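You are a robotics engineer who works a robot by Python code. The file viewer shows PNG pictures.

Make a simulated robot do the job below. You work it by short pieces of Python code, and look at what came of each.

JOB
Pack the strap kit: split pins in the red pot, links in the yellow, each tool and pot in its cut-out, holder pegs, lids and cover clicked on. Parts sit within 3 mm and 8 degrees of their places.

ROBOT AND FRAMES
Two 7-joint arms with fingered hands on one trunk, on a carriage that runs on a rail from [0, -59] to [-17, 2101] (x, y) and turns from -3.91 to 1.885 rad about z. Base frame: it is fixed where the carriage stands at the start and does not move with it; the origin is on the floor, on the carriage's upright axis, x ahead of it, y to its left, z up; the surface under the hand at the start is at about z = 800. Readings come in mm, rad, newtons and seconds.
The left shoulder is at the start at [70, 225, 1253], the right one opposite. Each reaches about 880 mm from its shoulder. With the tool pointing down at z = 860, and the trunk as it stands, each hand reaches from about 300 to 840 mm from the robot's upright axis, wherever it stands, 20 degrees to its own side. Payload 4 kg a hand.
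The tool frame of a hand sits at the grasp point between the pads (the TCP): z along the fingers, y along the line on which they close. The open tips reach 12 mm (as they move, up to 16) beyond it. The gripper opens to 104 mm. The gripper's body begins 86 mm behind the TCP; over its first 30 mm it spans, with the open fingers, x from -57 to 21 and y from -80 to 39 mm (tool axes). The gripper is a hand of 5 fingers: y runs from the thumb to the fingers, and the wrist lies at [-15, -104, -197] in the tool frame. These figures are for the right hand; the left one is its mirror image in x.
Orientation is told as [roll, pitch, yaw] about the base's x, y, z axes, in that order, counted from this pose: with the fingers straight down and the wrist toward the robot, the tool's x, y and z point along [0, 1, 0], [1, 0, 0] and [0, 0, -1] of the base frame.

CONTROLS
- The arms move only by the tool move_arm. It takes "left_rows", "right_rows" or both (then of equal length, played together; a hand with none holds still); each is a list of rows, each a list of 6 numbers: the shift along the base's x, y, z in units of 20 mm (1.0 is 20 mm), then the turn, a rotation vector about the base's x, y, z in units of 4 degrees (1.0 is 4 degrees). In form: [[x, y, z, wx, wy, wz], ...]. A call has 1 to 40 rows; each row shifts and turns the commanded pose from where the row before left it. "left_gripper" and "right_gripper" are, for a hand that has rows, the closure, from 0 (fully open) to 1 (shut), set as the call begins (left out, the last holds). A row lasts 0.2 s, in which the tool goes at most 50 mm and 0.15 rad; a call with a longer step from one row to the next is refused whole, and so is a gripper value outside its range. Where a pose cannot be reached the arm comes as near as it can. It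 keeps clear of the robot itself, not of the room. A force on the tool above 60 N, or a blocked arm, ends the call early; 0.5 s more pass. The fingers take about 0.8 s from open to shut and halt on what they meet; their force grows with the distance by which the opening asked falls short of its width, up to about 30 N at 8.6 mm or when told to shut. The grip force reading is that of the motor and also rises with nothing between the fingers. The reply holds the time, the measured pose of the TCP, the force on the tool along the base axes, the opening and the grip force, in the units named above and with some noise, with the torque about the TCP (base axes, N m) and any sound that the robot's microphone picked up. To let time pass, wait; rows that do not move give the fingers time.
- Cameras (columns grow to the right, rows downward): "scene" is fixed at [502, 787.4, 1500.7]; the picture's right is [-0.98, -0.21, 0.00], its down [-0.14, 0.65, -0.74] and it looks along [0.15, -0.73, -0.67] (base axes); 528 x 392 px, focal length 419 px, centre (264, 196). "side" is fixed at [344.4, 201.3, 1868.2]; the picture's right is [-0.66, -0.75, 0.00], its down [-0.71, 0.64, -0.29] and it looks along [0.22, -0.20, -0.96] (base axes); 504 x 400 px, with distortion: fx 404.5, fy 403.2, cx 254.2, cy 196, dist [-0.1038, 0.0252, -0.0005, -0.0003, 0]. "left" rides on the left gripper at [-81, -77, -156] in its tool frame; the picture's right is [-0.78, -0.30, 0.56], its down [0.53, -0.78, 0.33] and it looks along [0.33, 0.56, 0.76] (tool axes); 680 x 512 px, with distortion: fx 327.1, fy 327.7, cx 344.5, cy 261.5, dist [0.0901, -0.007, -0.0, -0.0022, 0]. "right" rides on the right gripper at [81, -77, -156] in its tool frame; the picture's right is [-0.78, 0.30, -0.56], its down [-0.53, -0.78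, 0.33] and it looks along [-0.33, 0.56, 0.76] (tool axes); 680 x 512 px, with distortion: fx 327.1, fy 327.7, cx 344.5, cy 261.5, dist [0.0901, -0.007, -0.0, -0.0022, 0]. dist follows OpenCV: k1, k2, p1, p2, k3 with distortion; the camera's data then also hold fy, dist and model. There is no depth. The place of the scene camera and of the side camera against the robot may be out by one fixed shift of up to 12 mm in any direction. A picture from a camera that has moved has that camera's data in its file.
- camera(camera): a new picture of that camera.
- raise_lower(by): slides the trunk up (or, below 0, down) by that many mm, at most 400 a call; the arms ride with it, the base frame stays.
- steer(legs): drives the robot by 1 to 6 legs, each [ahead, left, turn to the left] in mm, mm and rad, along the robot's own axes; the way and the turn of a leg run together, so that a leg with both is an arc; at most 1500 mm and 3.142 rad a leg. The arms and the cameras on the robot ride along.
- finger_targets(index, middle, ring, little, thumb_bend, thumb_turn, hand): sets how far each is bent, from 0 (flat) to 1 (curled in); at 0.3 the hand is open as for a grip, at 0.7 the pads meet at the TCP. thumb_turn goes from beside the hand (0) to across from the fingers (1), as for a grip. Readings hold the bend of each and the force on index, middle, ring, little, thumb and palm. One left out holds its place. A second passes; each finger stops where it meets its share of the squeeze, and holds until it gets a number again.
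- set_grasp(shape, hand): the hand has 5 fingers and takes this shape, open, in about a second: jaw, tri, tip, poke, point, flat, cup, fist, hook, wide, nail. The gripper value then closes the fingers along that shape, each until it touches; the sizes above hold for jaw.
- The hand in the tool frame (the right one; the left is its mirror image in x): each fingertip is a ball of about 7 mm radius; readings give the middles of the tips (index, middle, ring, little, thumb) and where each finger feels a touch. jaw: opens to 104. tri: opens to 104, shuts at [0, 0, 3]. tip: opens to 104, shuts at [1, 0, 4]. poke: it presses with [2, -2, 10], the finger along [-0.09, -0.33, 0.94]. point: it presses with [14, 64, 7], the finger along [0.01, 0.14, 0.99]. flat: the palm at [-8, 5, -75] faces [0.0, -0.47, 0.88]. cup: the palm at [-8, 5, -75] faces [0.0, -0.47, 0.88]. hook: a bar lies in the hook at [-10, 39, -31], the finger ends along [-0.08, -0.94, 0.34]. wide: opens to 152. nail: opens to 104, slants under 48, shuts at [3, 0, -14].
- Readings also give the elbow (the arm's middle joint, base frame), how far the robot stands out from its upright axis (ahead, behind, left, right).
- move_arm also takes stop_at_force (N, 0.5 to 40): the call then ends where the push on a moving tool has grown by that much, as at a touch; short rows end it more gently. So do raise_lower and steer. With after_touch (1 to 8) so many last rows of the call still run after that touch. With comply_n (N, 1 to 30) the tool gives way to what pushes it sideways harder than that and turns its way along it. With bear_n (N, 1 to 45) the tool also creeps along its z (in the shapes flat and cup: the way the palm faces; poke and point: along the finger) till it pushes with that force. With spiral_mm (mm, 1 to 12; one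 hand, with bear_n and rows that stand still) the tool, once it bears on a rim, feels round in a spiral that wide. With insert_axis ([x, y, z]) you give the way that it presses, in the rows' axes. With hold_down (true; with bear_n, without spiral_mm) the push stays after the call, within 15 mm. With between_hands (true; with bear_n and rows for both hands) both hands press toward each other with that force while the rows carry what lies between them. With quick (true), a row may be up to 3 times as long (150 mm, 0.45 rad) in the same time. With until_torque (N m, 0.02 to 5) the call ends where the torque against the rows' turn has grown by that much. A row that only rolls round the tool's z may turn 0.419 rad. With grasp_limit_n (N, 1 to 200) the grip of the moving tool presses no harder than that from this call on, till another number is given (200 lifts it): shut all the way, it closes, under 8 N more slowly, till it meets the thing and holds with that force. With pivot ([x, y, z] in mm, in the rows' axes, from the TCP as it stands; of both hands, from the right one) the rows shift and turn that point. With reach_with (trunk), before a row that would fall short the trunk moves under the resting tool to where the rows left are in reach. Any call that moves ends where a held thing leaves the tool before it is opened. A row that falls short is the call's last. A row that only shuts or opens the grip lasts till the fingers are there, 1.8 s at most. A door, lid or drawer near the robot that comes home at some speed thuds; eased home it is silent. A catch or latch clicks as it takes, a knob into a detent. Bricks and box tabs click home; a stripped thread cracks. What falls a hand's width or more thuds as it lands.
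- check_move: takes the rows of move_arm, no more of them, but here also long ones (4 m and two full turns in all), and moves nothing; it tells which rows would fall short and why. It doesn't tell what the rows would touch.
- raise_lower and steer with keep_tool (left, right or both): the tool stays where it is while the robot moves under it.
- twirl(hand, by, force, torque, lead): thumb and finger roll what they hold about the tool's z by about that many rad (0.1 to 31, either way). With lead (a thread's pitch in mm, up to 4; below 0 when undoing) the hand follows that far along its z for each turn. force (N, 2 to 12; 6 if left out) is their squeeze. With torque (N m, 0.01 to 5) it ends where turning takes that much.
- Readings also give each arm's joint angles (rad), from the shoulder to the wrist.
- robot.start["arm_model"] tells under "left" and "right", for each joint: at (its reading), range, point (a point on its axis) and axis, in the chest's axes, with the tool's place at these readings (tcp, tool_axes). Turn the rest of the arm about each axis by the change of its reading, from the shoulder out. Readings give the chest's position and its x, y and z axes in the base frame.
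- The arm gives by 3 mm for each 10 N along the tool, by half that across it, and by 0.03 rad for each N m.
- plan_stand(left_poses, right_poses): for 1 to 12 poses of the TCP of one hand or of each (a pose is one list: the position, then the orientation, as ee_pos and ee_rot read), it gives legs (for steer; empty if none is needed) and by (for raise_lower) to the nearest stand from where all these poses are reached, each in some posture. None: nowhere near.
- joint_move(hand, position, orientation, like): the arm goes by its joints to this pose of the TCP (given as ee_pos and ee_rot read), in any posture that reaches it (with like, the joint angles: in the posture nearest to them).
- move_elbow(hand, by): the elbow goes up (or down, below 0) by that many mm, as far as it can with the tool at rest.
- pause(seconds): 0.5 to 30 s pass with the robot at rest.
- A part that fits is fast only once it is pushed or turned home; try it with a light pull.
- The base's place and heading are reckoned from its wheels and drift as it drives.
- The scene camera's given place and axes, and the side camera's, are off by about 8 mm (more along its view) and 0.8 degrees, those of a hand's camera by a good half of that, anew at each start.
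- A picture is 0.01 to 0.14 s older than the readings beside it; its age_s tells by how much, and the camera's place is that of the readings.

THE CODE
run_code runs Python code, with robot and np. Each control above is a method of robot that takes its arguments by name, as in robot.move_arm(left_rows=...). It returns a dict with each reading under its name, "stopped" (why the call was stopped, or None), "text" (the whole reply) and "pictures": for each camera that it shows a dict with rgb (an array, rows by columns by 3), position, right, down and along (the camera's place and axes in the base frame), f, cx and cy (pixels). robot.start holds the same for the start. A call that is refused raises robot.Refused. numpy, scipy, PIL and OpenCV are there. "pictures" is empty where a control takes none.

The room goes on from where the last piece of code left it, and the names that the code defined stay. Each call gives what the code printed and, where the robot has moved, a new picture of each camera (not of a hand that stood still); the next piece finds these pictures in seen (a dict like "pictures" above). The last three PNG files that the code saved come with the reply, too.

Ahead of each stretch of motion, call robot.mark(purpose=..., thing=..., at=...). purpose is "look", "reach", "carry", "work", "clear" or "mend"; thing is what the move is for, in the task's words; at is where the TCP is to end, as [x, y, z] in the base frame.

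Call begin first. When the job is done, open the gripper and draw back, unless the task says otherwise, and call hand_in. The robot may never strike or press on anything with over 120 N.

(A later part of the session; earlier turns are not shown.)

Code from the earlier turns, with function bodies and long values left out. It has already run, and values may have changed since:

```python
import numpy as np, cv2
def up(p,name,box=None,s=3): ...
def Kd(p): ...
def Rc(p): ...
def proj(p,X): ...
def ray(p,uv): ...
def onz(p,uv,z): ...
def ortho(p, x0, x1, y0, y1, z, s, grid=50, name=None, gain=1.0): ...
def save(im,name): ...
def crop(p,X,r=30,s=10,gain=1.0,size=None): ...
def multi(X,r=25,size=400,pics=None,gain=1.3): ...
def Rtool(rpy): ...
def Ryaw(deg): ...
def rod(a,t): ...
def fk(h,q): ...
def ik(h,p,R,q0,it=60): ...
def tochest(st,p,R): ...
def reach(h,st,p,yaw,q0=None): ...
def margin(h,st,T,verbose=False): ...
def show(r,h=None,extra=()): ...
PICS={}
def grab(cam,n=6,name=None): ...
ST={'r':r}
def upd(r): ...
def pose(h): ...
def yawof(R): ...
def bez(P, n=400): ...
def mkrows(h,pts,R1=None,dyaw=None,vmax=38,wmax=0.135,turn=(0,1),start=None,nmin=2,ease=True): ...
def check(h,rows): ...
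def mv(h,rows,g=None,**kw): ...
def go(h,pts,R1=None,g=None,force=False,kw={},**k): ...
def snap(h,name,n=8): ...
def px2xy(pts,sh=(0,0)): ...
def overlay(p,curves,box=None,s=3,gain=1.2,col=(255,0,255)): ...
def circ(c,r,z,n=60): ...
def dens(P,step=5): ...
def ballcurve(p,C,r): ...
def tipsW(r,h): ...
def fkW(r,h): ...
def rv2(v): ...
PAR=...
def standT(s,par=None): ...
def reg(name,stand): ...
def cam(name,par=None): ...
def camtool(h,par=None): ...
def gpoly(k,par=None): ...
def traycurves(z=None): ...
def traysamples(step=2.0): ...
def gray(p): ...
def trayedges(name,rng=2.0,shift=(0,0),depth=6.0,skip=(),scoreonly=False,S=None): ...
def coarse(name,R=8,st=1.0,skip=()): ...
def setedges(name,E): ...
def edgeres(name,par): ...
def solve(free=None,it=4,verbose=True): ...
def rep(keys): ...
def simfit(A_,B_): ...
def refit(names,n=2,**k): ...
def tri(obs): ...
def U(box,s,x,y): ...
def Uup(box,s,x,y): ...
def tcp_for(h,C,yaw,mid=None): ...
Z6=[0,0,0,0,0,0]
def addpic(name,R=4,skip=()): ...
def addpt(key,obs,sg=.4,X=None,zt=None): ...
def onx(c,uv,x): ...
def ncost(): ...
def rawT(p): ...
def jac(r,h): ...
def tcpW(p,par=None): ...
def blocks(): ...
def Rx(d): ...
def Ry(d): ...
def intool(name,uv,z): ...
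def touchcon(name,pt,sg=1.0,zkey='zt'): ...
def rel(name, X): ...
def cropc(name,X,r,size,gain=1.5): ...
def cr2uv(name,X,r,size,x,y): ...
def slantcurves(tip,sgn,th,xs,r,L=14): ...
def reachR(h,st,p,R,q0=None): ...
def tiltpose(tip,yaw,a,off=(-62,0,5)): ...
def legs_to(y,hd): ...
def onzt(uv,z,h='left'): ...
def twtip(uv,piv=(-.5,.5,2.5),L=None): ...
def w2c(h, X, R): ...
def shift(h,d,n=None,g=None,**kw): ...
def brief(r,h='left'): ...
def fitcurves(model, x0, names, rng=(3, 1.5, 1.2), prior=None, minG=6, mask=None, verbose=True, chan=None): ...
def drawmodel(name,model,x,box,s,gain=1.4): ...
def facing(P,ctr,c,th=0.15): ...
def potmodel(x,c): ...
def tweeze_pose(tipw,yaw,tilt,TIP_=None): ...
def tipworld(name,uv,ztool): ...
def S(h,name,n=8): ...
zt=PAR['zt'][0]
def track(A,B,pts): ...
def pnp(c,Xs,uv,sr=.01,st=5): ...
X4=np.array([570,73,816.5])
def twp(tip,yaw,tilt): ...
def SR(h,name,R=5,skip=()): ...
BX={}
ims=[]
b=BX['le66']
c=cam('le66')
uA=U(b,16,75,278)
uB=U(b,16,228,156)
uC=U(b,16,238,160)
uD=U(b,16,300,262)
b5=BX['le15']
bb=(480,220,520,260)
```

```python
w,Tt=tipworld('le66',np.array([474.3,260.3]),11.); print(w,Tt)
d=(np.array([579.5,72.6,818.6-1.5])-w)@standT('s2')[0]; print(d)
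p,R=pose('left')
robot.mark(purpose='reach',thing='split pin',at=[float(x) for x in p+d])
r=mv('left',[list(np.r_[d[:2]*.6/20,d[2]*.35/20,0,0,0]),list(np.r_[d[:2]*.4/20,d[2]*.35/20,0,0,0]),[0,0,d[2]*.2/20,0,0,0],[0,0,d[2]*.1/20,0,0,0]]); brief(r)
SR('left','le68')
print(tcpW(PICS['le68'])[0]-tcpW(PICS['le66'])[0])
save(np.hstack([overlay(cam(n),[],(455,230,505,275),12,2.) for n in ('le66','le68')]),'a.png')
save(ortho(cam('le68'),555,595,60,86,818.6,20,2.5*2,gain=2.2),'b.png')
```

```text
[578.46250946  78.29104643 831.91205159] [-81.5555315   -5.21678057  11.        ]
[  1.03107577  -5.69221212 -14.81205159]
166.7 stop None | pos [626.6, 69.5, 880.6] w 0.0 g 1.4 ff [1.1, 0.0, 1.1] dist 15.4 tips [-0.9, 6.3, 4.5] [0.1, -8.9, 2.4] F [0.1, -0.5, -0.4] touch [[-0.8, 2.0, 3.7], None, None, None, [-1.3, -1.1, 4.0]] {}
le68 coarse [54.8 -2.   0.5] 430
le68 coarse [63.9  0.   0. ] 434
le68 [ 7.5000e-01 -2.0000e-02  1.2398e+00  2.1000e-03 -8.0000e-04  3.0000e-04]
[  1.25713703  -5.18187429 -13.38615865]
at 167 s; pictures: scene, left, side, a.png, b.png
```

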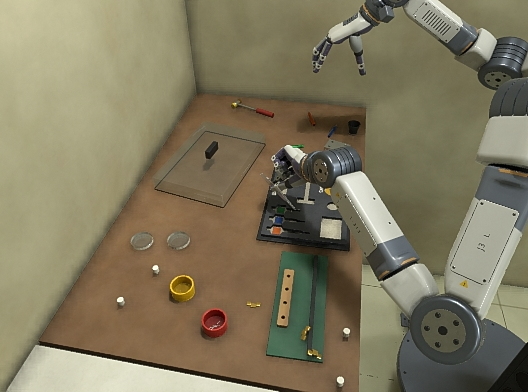

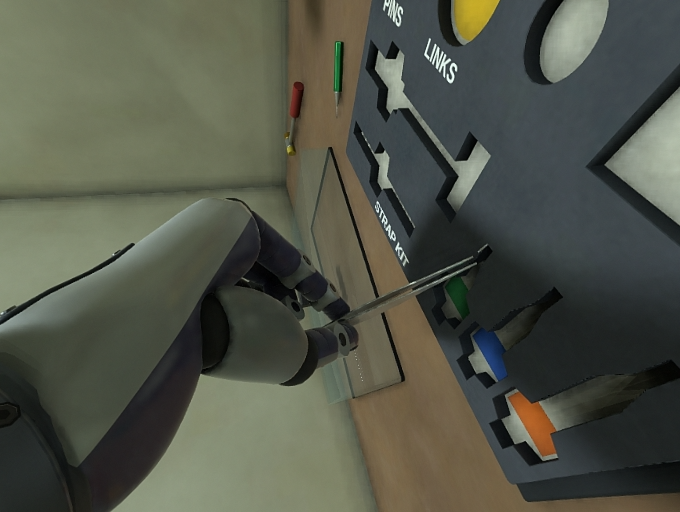

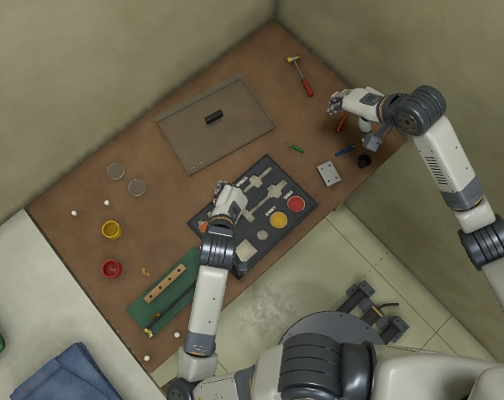

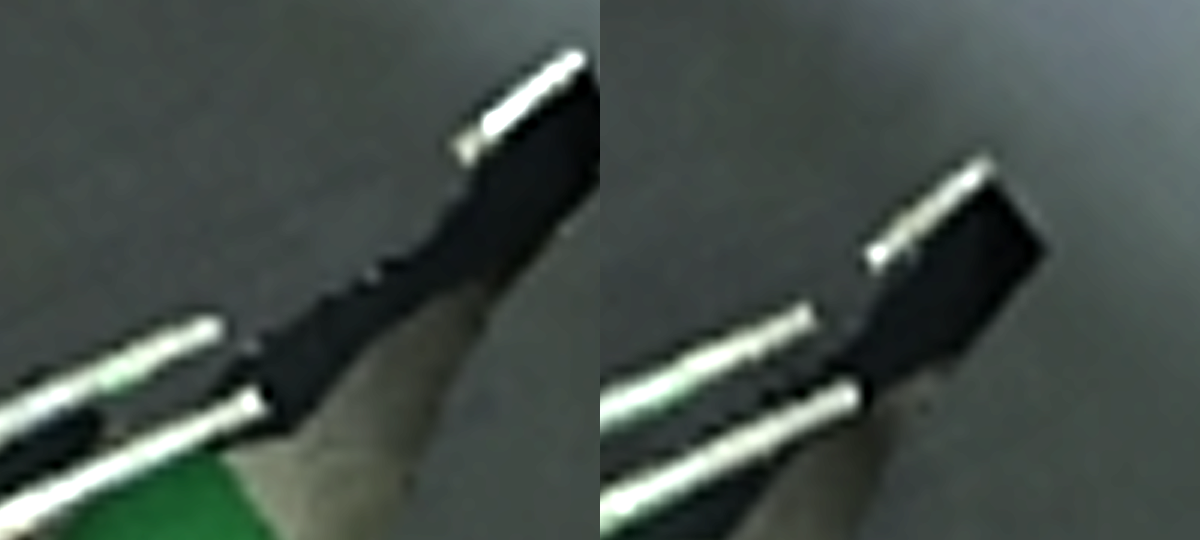

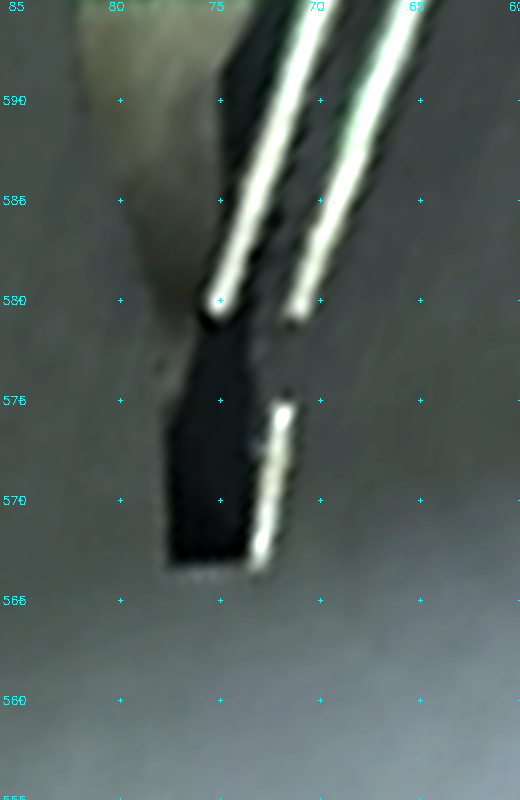

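```python
p,R=pose('left')
robot.mark(purpose='reach',thing='split pin',at=[float(x) for x in p+[-7.5,-.7,-1]])
r=mv('left',[[-1/20,-.8/20,1.8/20,0,0,0],[-3.5/20,0,0,0,0,0],[-3/20,0,0,0,0,0],[0,0,-2.8/20,0,0,0]]); brief(r)
SR('left','le69')
print(tcpW(PICS['le69'])[0]-tcpW(PICS['le68'])[0])
save(np.hstack([overlay(cam(n),[],(455,235,500,275),13,2.) for n in ('le68','le69')]),'a.png')
save(ortho(cam('le69'),555,595,60,86,818.6,20,2.5*2,gain=2.2),'b.png')
```

```text
168.2 stop None | pos [619.9, 66.9, 879.8] w 0.0 g 1.1 ff [1.0, 0.0, 1.1] dist 15.4 tips [-0.9, 6.3, 4.5] [0.1, -8.9, 2.4] F [0.7, -0.4, 0.9] touch [[-0.8, 2.0, 4.5], None, None, None, [0.6, -1.8, 4.1]] {}
le69 coarse [56.4 -1.   0. ] 457
le69 coarse [63.4  0.   0. ] 458
le69 [ 8.280e-02  4.073e-01  7.046e-01  1.700e-03 -2.000e-04  1.000e-04]
[-7.1771353  -1.35065821 -0.96221047]
at 173 s; pictures: scene, left, side, a.png, b.png
```

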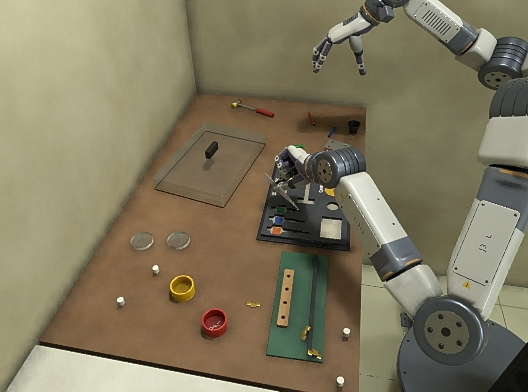

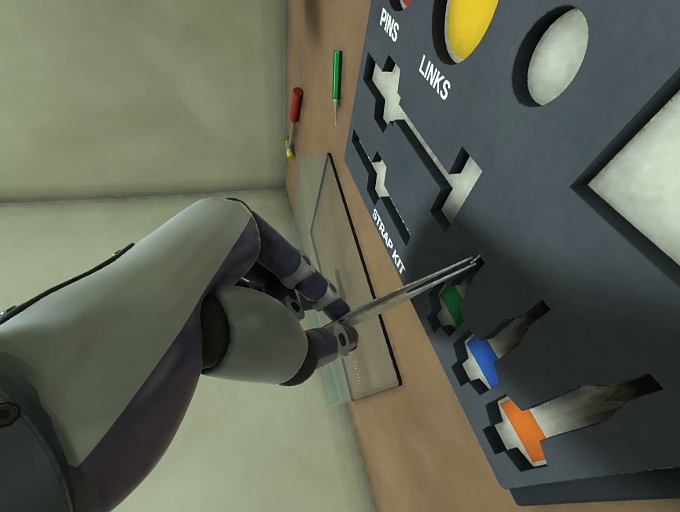

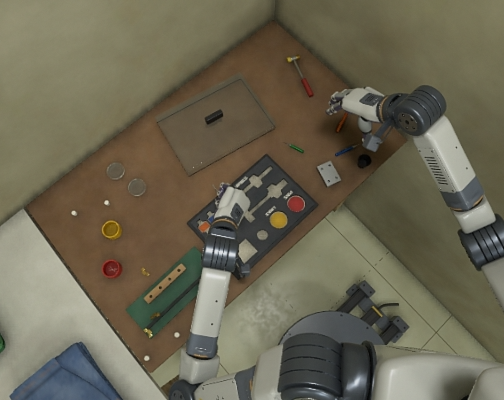

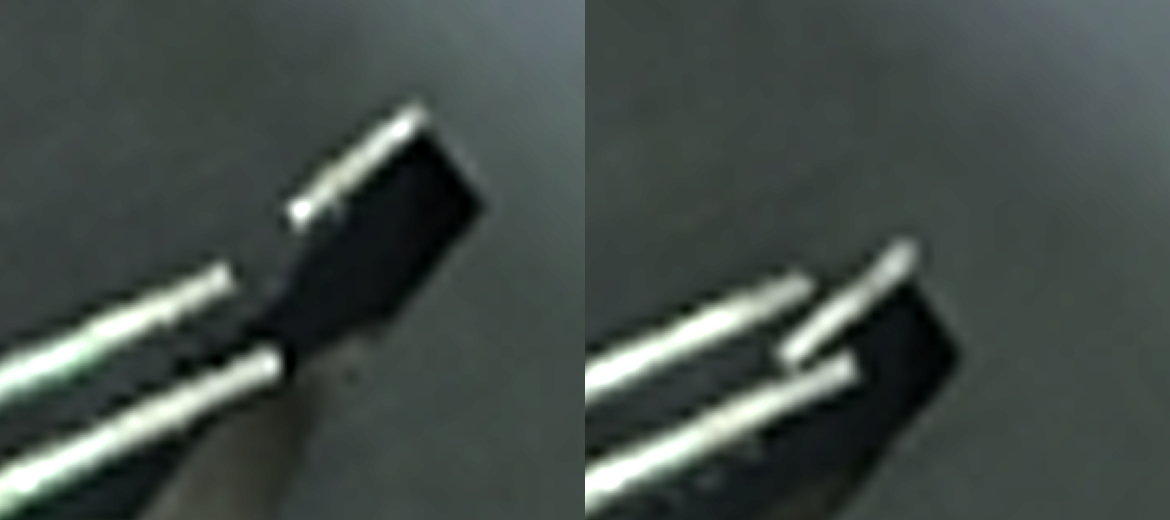

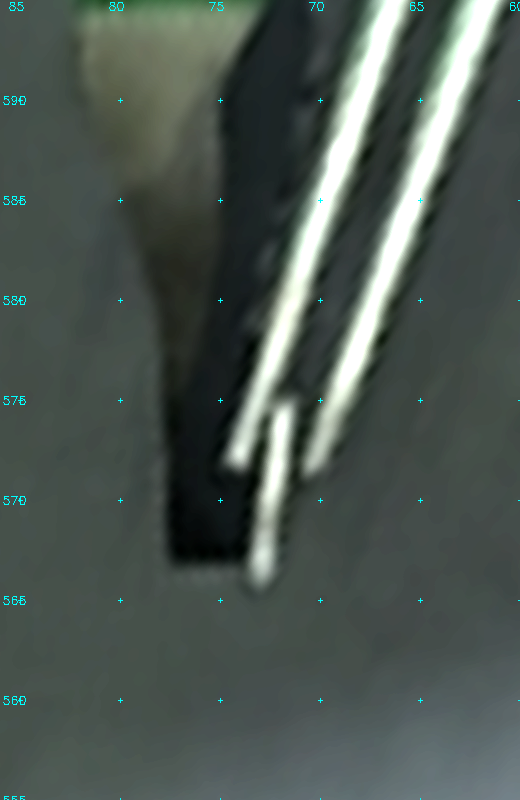

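```python
p,R=pose('left')
robot.mark(purpose='reach',thing='split pin',at=[float(x) for x in p+[-1.6,0,-.5]])
r=mv('left',[[-1.6/20,.2/20,-.5/20,0,0,0],Z6]); brief(r)
S('left','le70',3)
r=mv('left',[Z6]*4,1.0,grasp_limit_n=4.5); brief(r)
S('left','le71',3)
save(np.hstack([overlay(cam(n),[],(458,240,490,275),12,2.) for n in ('le69','le70','le71')]),'a.png')
```

```text
174.6 stop None | pos [617.6, 66.7, 879.7] w 0.0 g 1.1 ff [1.1, 0.0, 1.1] dist 15.4 tips [-0.9, 6.3, 4.5] [0.1, -8.9, 2.4] F [-0.2, -0.5, -0.3] touch [[-1.4, 1.4, 4.3], None, None, None, [-1.1, -1.6, 4.1]] {}
177.6 stop None | pos [617.6, 66.6, 879.7] w 0.0 g 4.3 ff [4.5, 0.0, 4.4] dist 14.0 tips [-0.9, 6.3, 4.5] [-0.2, -7.6, 3.1] F [0.24, 0.17, -0.26] touch [[-1.1, 2.0, 4.1], None, None, None, [-1.1, -0.2, 3.4]] {}
at 180 s; pictures: scene, side, a.png
```

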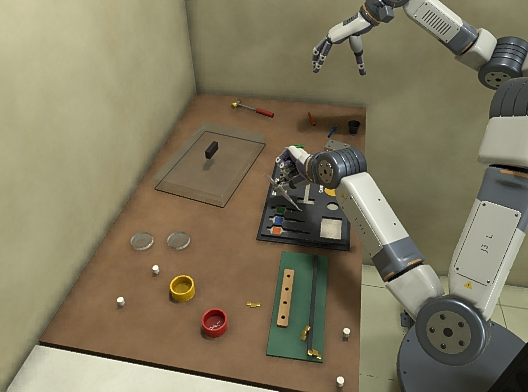

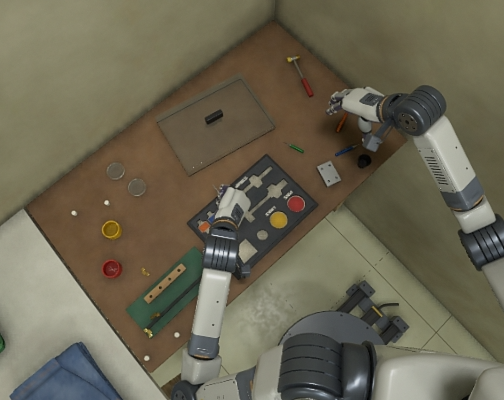

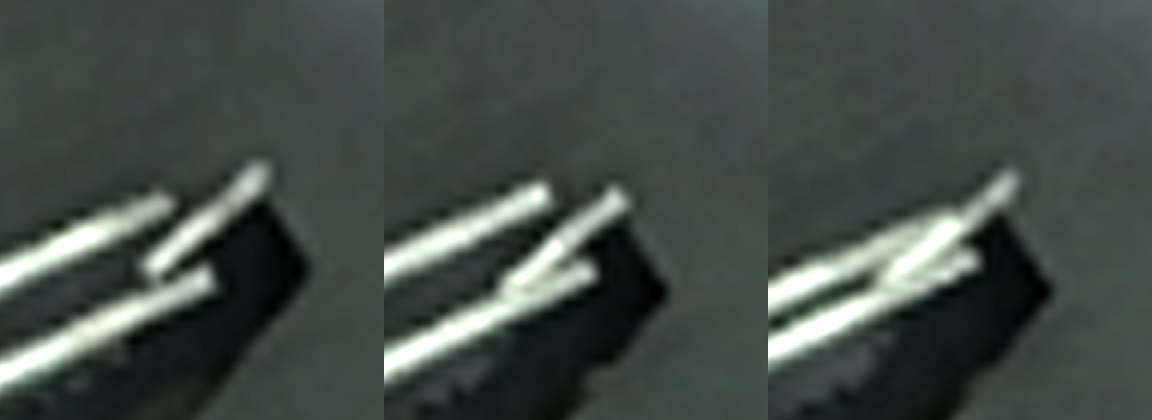

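```python
p,R=pose('left')
d=np.array([.88,0,.47])*14
robot.mark(purpose='work',thing='split pin',at=[float(x) for x in p+d])
r=mv('left',[list(np.r_[d*f/20,0,0,0]) for f in (.1,.2,.25,.25,.2)]); brief(r)
S('left','le72',3)
save(np.hstack([overlay(cam(n),[],(458,225,510,275),11,2.) for n in ('le71','le72')]),'a.png')
```

```text
182.0 stop None | pos [630.4, 66.0, 885.1] w 0.0 g 4.3 ff [4.4, 0.1, 4.3] dist 13.7 tips [-0.9, 6.3, 4.5] [-0.3, -7.3, 3.1] F [0.1, 0.2, 0.5] touch [[-0.4, 2.6, 3.9], None, None, None, [-1.6, -0.4, 3.7]] {}
at 182 s; pictures: scene, left, side, a.png
```

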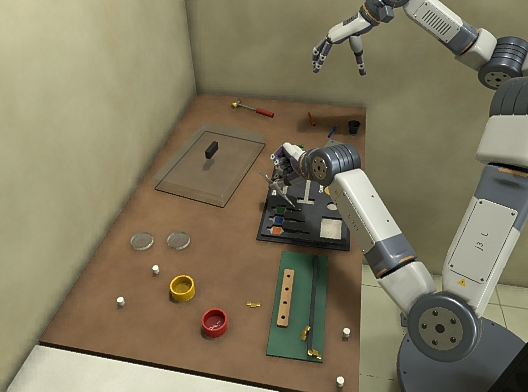

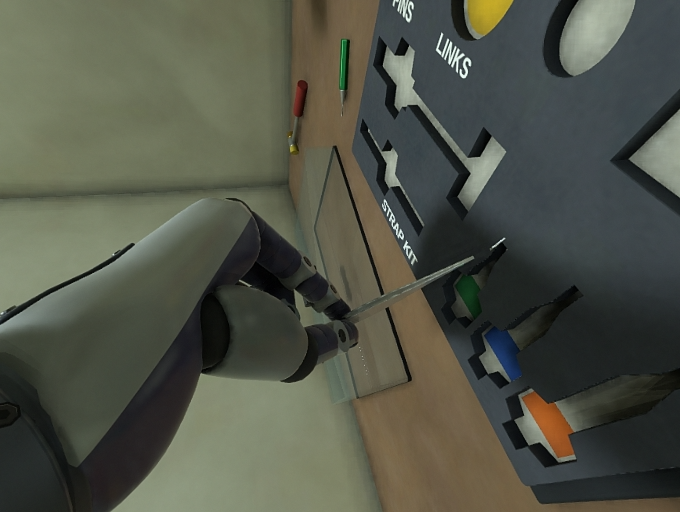

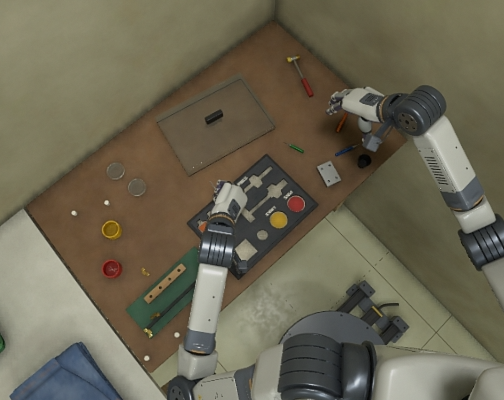

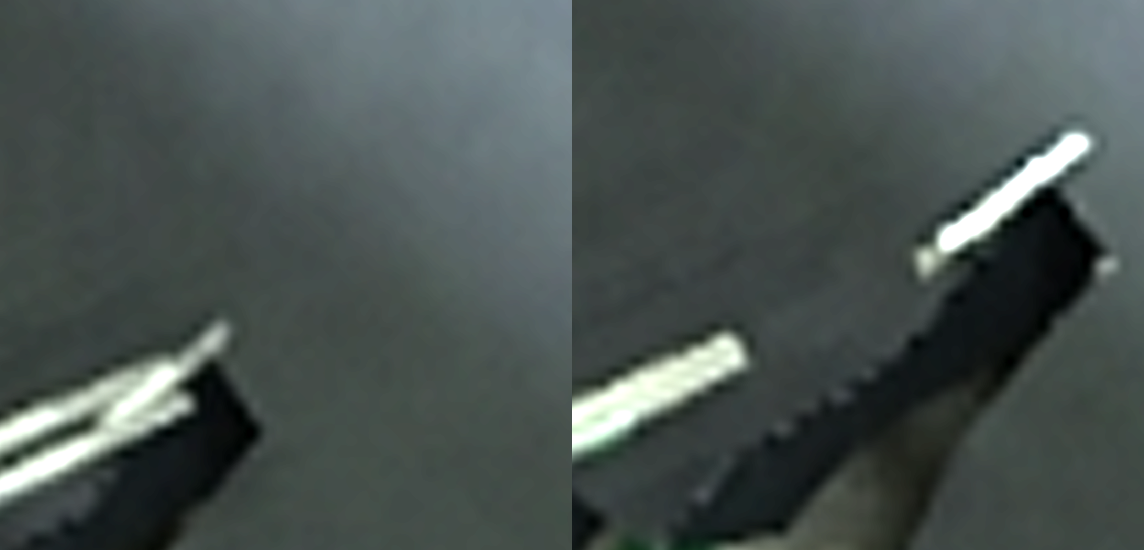

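```python
SR('left','le73'); c=cam('le73')
def ony(c,uv,y):
    d=ray(c,np.array(uv,float)).reshape(3); return c['position']+d*(y-c['position'][1])/d[1]
bx=(480,225)
save(np.hstack([overlay(cam('le73'),[],(480,225,515,260),18,1.2),ortho(cam('le73'),555,585,62,83,818,21,5,gain=2.)]),'a.png')
bx=(458,225)
for y in (72.2,72.6,73.):
    print(y,ony(c,U(bx,11,928-572,262),y).round(1),ony(c,U(bx,11,1085-572,138),y).round(1))
c=cam('le68');bx=(455,235)
for y in (72.2,72.6,73.):
    print(y,ony(c,U(bx,13,297,215),y).round(1),ony(c,U(bx,13,418,112),y).round(1))
```

```text
le73 coarse [55.2 -1.   0.5] 424
le73 coarse [62.9  0.  -0.5] 429
le73 [-3.8640e-01  7.5230e-01  1.5231e+00  1.7000e-03 -1.0000e-03 -1.0000e-04]
72.2 [573.3  72.2 820.2] [565.3  72.2 817.3]
72.6 [572.6  72.6 820.8] [564.7  72.6 817.9]
73.0 [572.   73.  821.5] [564.1  73.  818.6]
72.2 [574.   72.2 819.1] [568.1  72.2 817.2]
72.6 [573.3  72.6 819.7] [567.5  72.6 817.9]
73.0 [572.6  73.  820.3] [566.8  73.  818.5]
at 182 s; pictures: a.png
```

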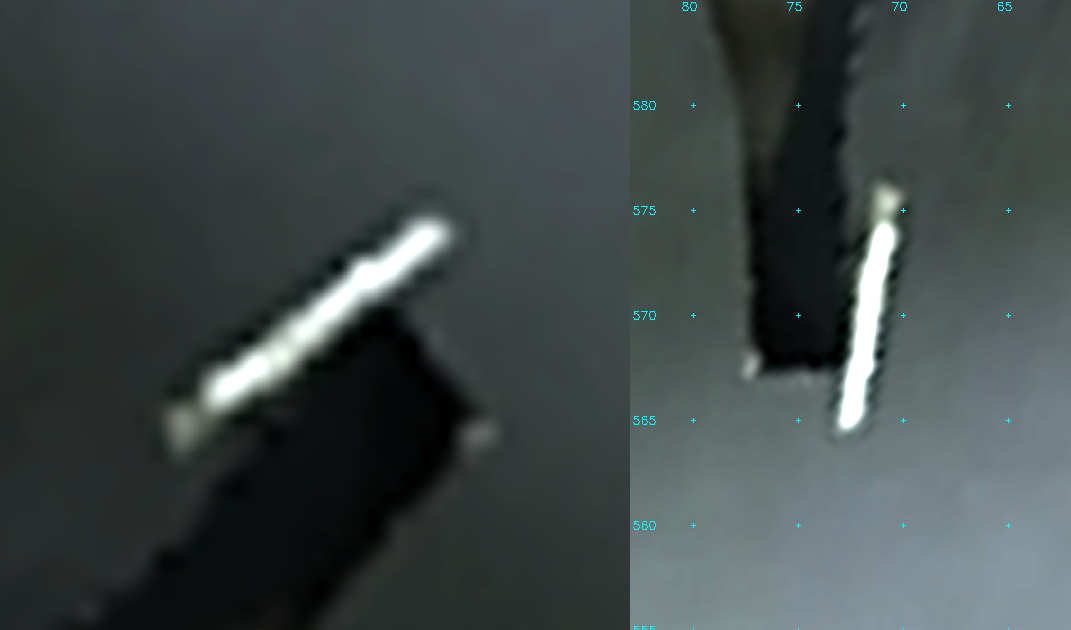

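```python
t69=tcpW(PICS['le69'])[0]; t73=tcpW(PICS['le73'])[0]
d=(t69+[4,.4,1.2]-t73)@standT('s2')[0]; print(d)
p,R=pose('left')
robot.mark(purpose='mend',thing='split pin',at=[float(x) for x in p+d])
r=mv('left',[list(np.r_[d*f/20,0,0,0]) for f in (.2,.3,.3,.2)],1.0,grasp_limit_n=1.0); brief(r)
SR('left','le74'); print(tcpW(PICS['le74'])[0]-t69)
save(np.hstack([overlay(cam(n),[],(455,235,500,275),13,2.) for n in ('le69','le74')]),'a.png')
save(ortho(cam('le74'),555,595,60,86,819.8,20,2.5*2,gain=2.2),'b.png')
```

```text
[-6.33797827  0.96619381 -4.5868193 ]
183.3 stop None | pos [624.3, 68.6, 882.3] w 0.0 g 1.5 ff [1.7, 0.0, 1.7] dist 15.5 tips [-1.3, 7.7, 5.0] [-0.7, -7.7, 3.2] F [0.0, -0.3, 0.3] touch [[-1.1, 1.7, 4.4], None, None, None, [-0.7, -1.4, 4.2]] {}
le74 coarse [61.9 -0.5  0.5] 448
le74 coarse [64.7  0.   0. ] 448
le74 [-7.600e-03 -3.372e-01  3.262e-01  1.500e-03  6.000e-04  2.000e-04]
[4.3971122  0.17231592 1.15660016]
at 183 s; pictures: scene, left, side, a.png, b.png
```

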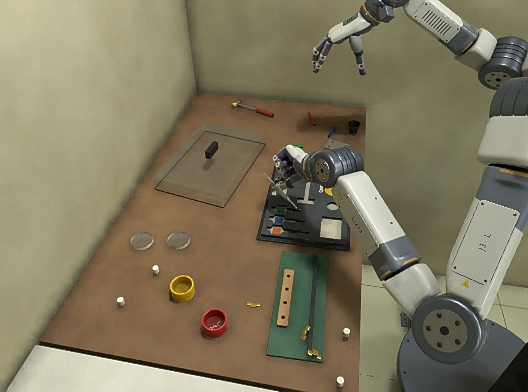

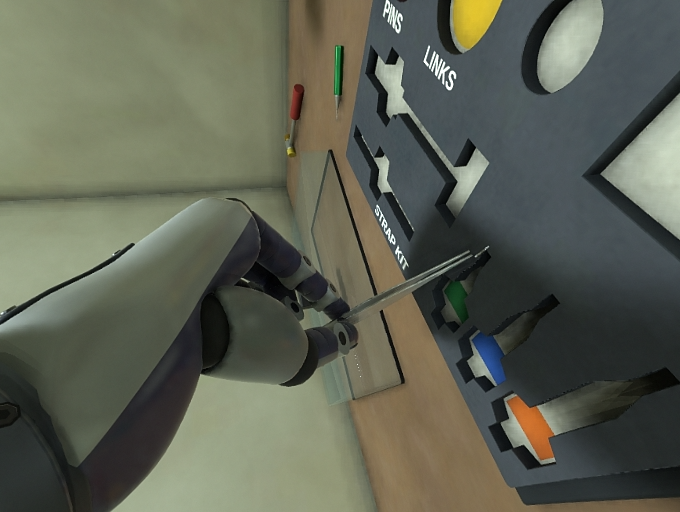

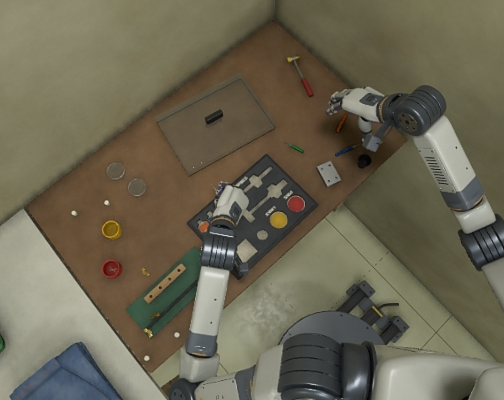

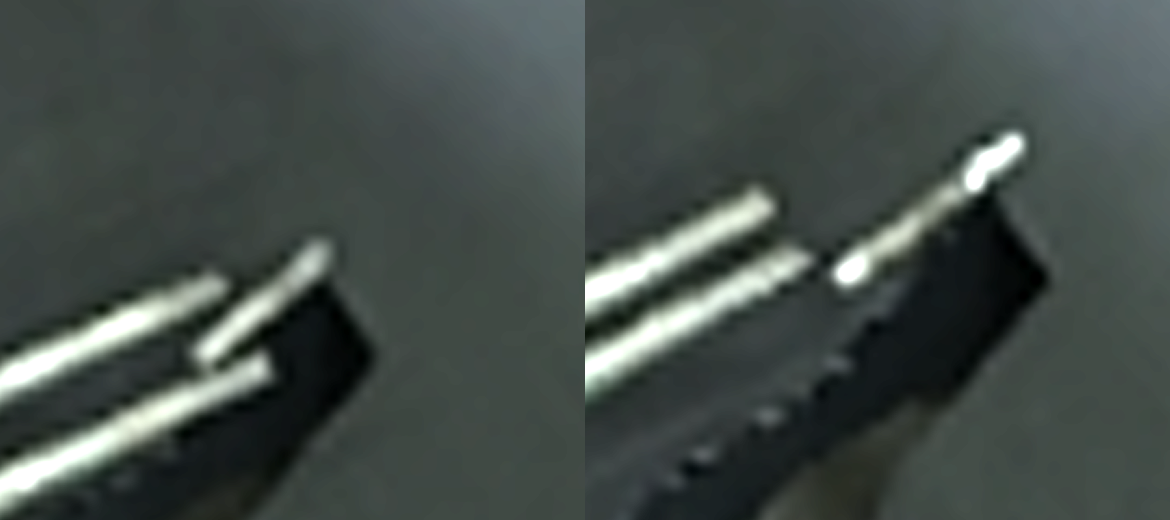

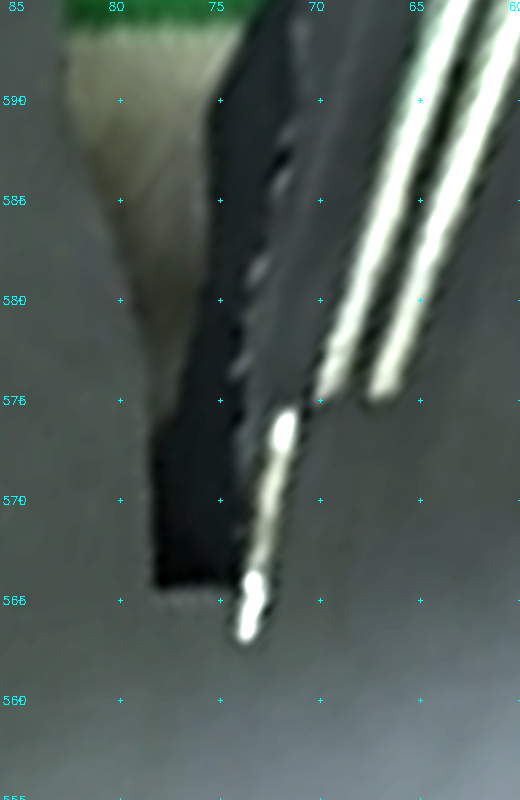

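```python
J,A,B=[PAR['p_tw'+k] for k in 'JAB']; print(J,A,B,np.linalg.norm(A-B),np.linalg.norm((A+B)/2-J))
print(gpoly('tw').round(1).tolist())
# earlier pictures of the tweezers lying on the table
C=(J+(A+B)/2)/2
save(np.vstack([np.hstack([cropc(n,C,130,560,1.4) for n in ('le14','le15')]),np.hstack([cropc(n,C,130,560,1.4) for n in ('le16','le17')])]),'a.png')
grab('scene',8,'sc6'); reg('sc6','s2'); grab('side',8,'si6'); reg('si6','s2')
t,R=tcpW(PICS['le74'])
save(np.hstack([cropc('sc6',t,170,600,1.4),cropc('si6',t,170,600,1.4)]),'b.png')
save(overlay(cam('le74'),[],(290,230,490,380),5,1.8),'c.png')
```

```text
[ 726.66612501 -253.87018794  811.6602035 ] [ 602.14303967 -246.93649429  807.50811186] [ 601.89224277 -253.85517315  807.90156024] 6.93439384417368 124.75961117763384
[[622.0, 22.9], [623.7, -29.5], [636.9, -32.8], [638.0, -53.0], [624.6, -57.5], [626.4, -105.2], [614.5, -105.2], [613.0, -57.9], [599.7, -54.3], [599.1, -34.1], [612.1, -29.8], [610.4, 22.8]]
at 183 s; pictures: a.png, b.png, c.png
```

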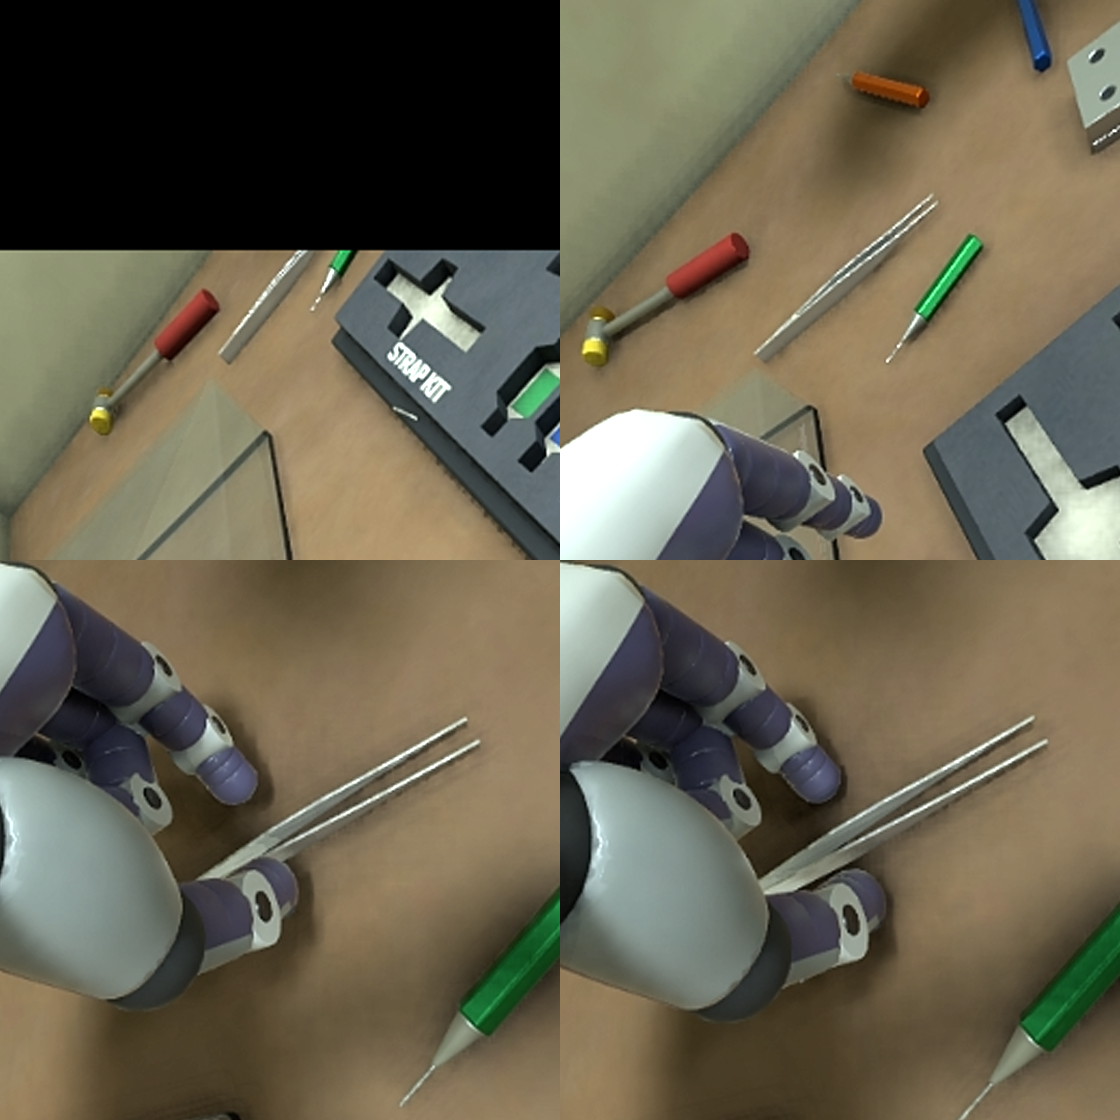

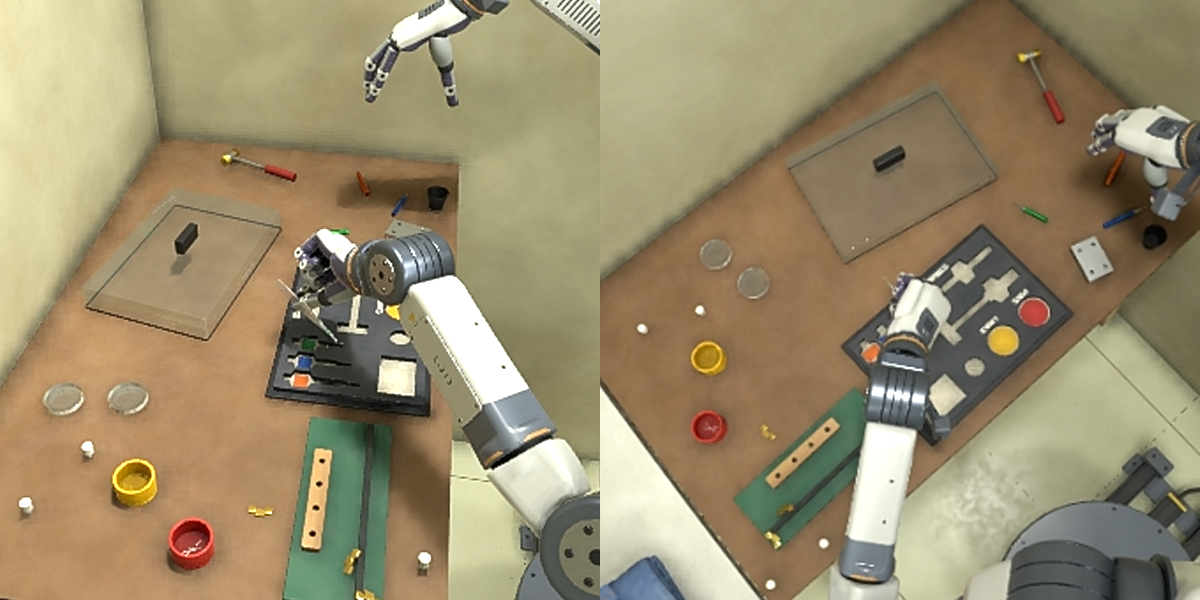

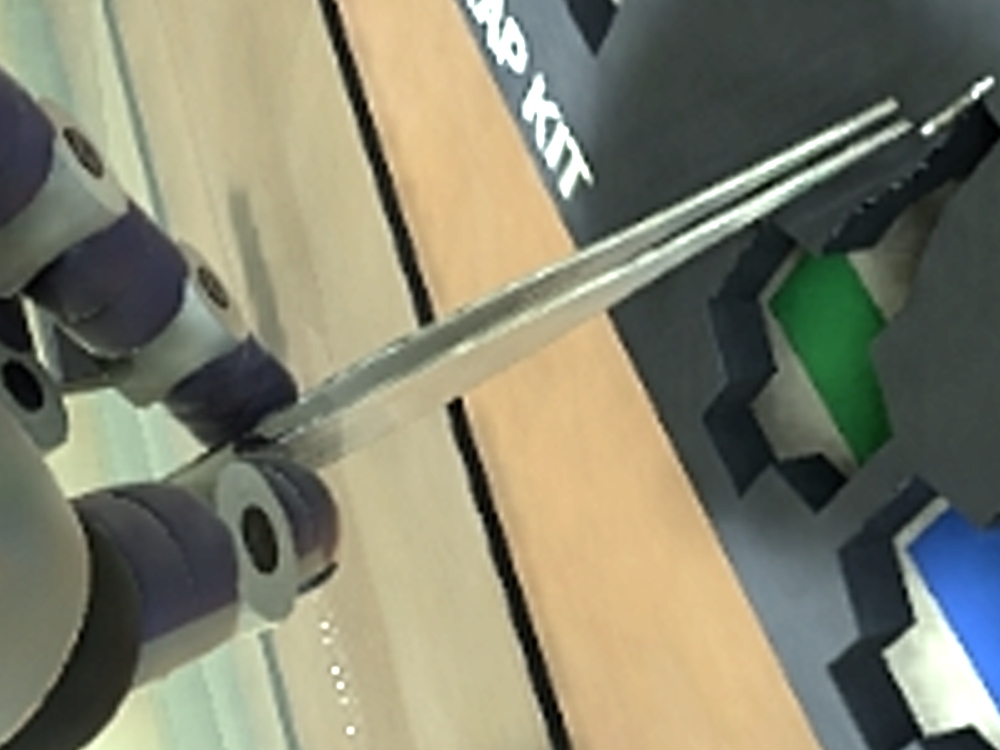

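```python
p,R=pose('left')
d=np.array([3,2.5,-4.])
robot.mark(purpose='mend',thing='split pin',at=[float(x) for x in p+d])
r=mv('left',[list(np.r_[d*f/20,0,0,0]) for f in (.5,.5)]+[Z6]*3,1.0,grasp_limit_n=1.0); brief(r)
SR('left','le75'); print(tcpW(PICS['le75'])[0]-t69)
save(np.hstack([overlay(cam(n),[],(455,235,500,275),13,2.) for n in ('le74','le75')]),'a.png')
save(ortho(cam('le75'),555,595,60,86,818.6,20,2.5*2,gain=2.2),'b.png')
```

```text
184.6 stop None | pos [625.8, 70.3, 876.5] w 0.0 g 1.5 ff [1.6, 0.0, 1.4] dist 15.5 tips [-1.3, 7.7, 5.0] [-0.7, -7.7, 3.2] F [0.23, -0.02, -0.33] touch [[-0.9, 2.1, 3.9], None, None, None, [-0.9, -0.7, 4.0]] {}
le75 coarse [56.9 -2.   0. ] 434
le75 coarse [60.5  0.   0. ] 432
le75 [ 1.0234e+00  3.0500e-01  9.6580e-01  2.5000e-03 -5.0000e-04 -6.0000e-04]
[ 7.50430454  2.86889428 -3.4604019 ]
at 189 s; pictures: scene, left, side, a.png, b.png
```

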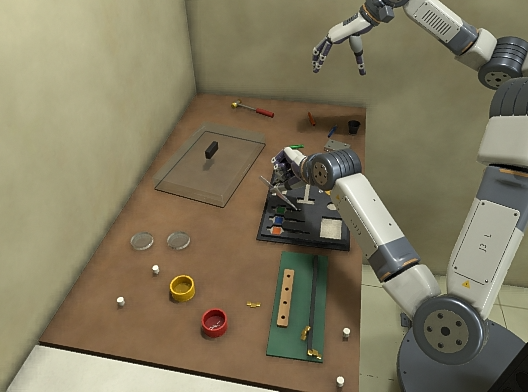

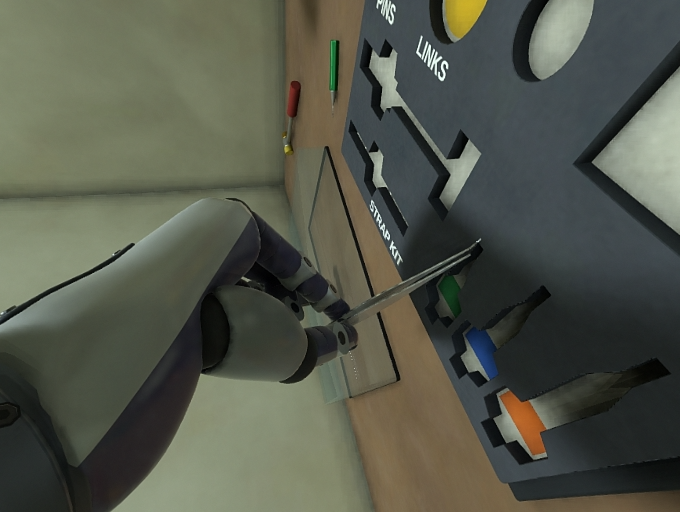

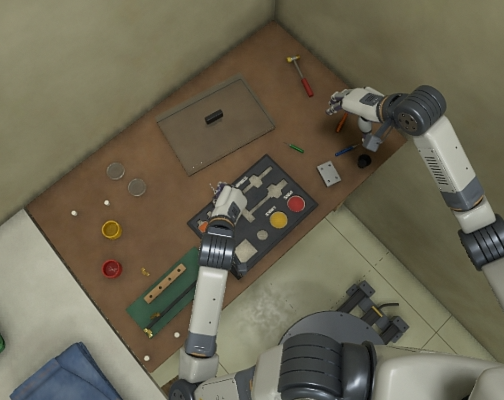

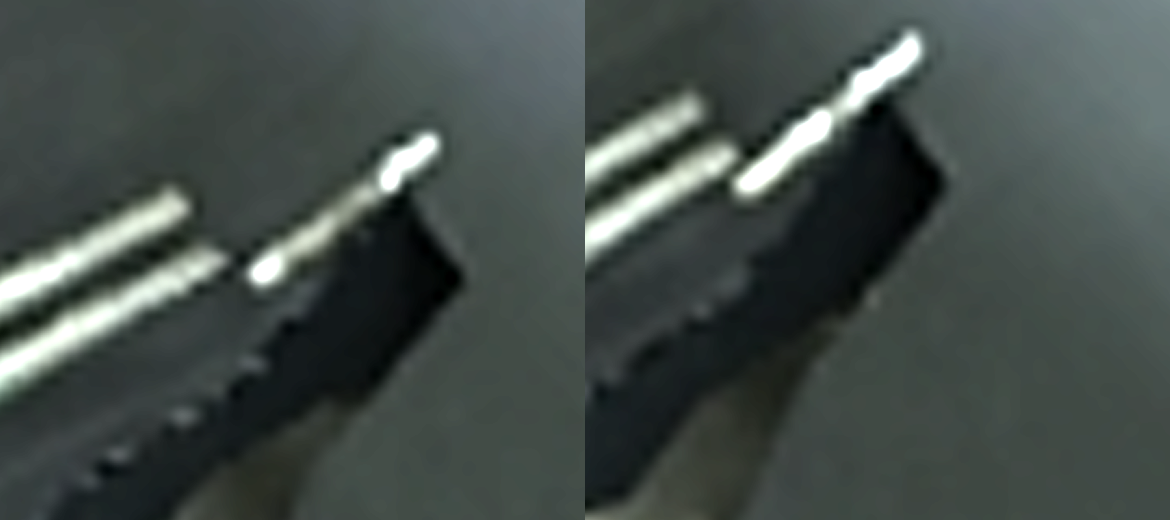

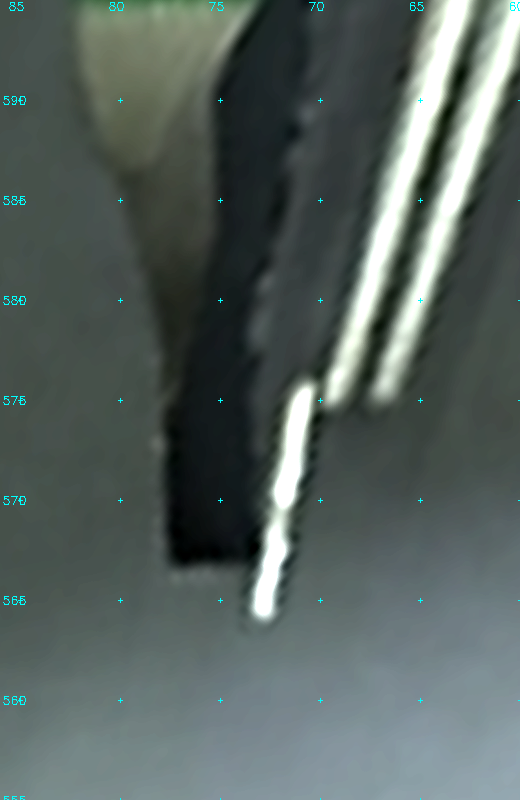

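```python
p,R=pose('left')
d=np.array([0,-2.,8.])
robot.mark(purpose='mend',thing='split pin',at=[float(x) for x in p+d])
r=mv('left',[list(np.r_[d*f/20,0,0,0]) for f in (.3,.4,.3)],1.0,grasp_limit_n=2.2); brief(r)
r=mv('left',[Z6]*4,1.0,grasp_limit_n=1.0); brief(r)
SR('left','le76'); print(tcpW(PICS['le76'])[0]-t69)
save(np.hstack([overlay(cam(n),[],(455,235,500,275),13,2.) for n in ('le75','le76')]),'a.png')
print(ST['r']['left_bend'],ST['r']['left_finger forces'])
```

```text
190.2 stop None | pos [627.6, 69.4, 884.9] w 0.0 g 2.2 ff [2.6, 0.0, 2.5] dist 14.1 tips [-1.3, 6.3, 4.8] [-0.7, -7.7, 3.2] F [-0.2, 0.4, -0.2] touch [[-0.6, 1.4, 2.6], None, None, None, [-0.6, -2.1, 4.0]] {}
191.5 stop None | pos [627.5, 69.2, 884.6] w 0.0 g 1.2 ff [1.5, 0.0, 1.6] dist 17.5 tips [-0.8, 7.7, 4.0] [0.2, -9.8, 3.6] F [-0.22, -0.07, -0.02] touch [[-0.3, 1.8, 3.6], None, None, None, [-1.3, -2.4, 3.5]] {}
le76 coarse [59.4 -1.5  0.5] 436
le76 coarse [65.6  0.   0. ] 437
le76 [ 5.3830e-01  3.5900e-02  1.0472e+00  1.7000e-03 -8.0000e-04 -7.0000e-04]
[7.84066131 1.71102007 5.15366625]
[0.69, 0.94, 0.97, 0.98, 0.7, 1.0] [1.5, 0.0, 0.0, 0.1, 1.6, 0.0]
at 191 s; pictures: scene, left, side, a.png
```

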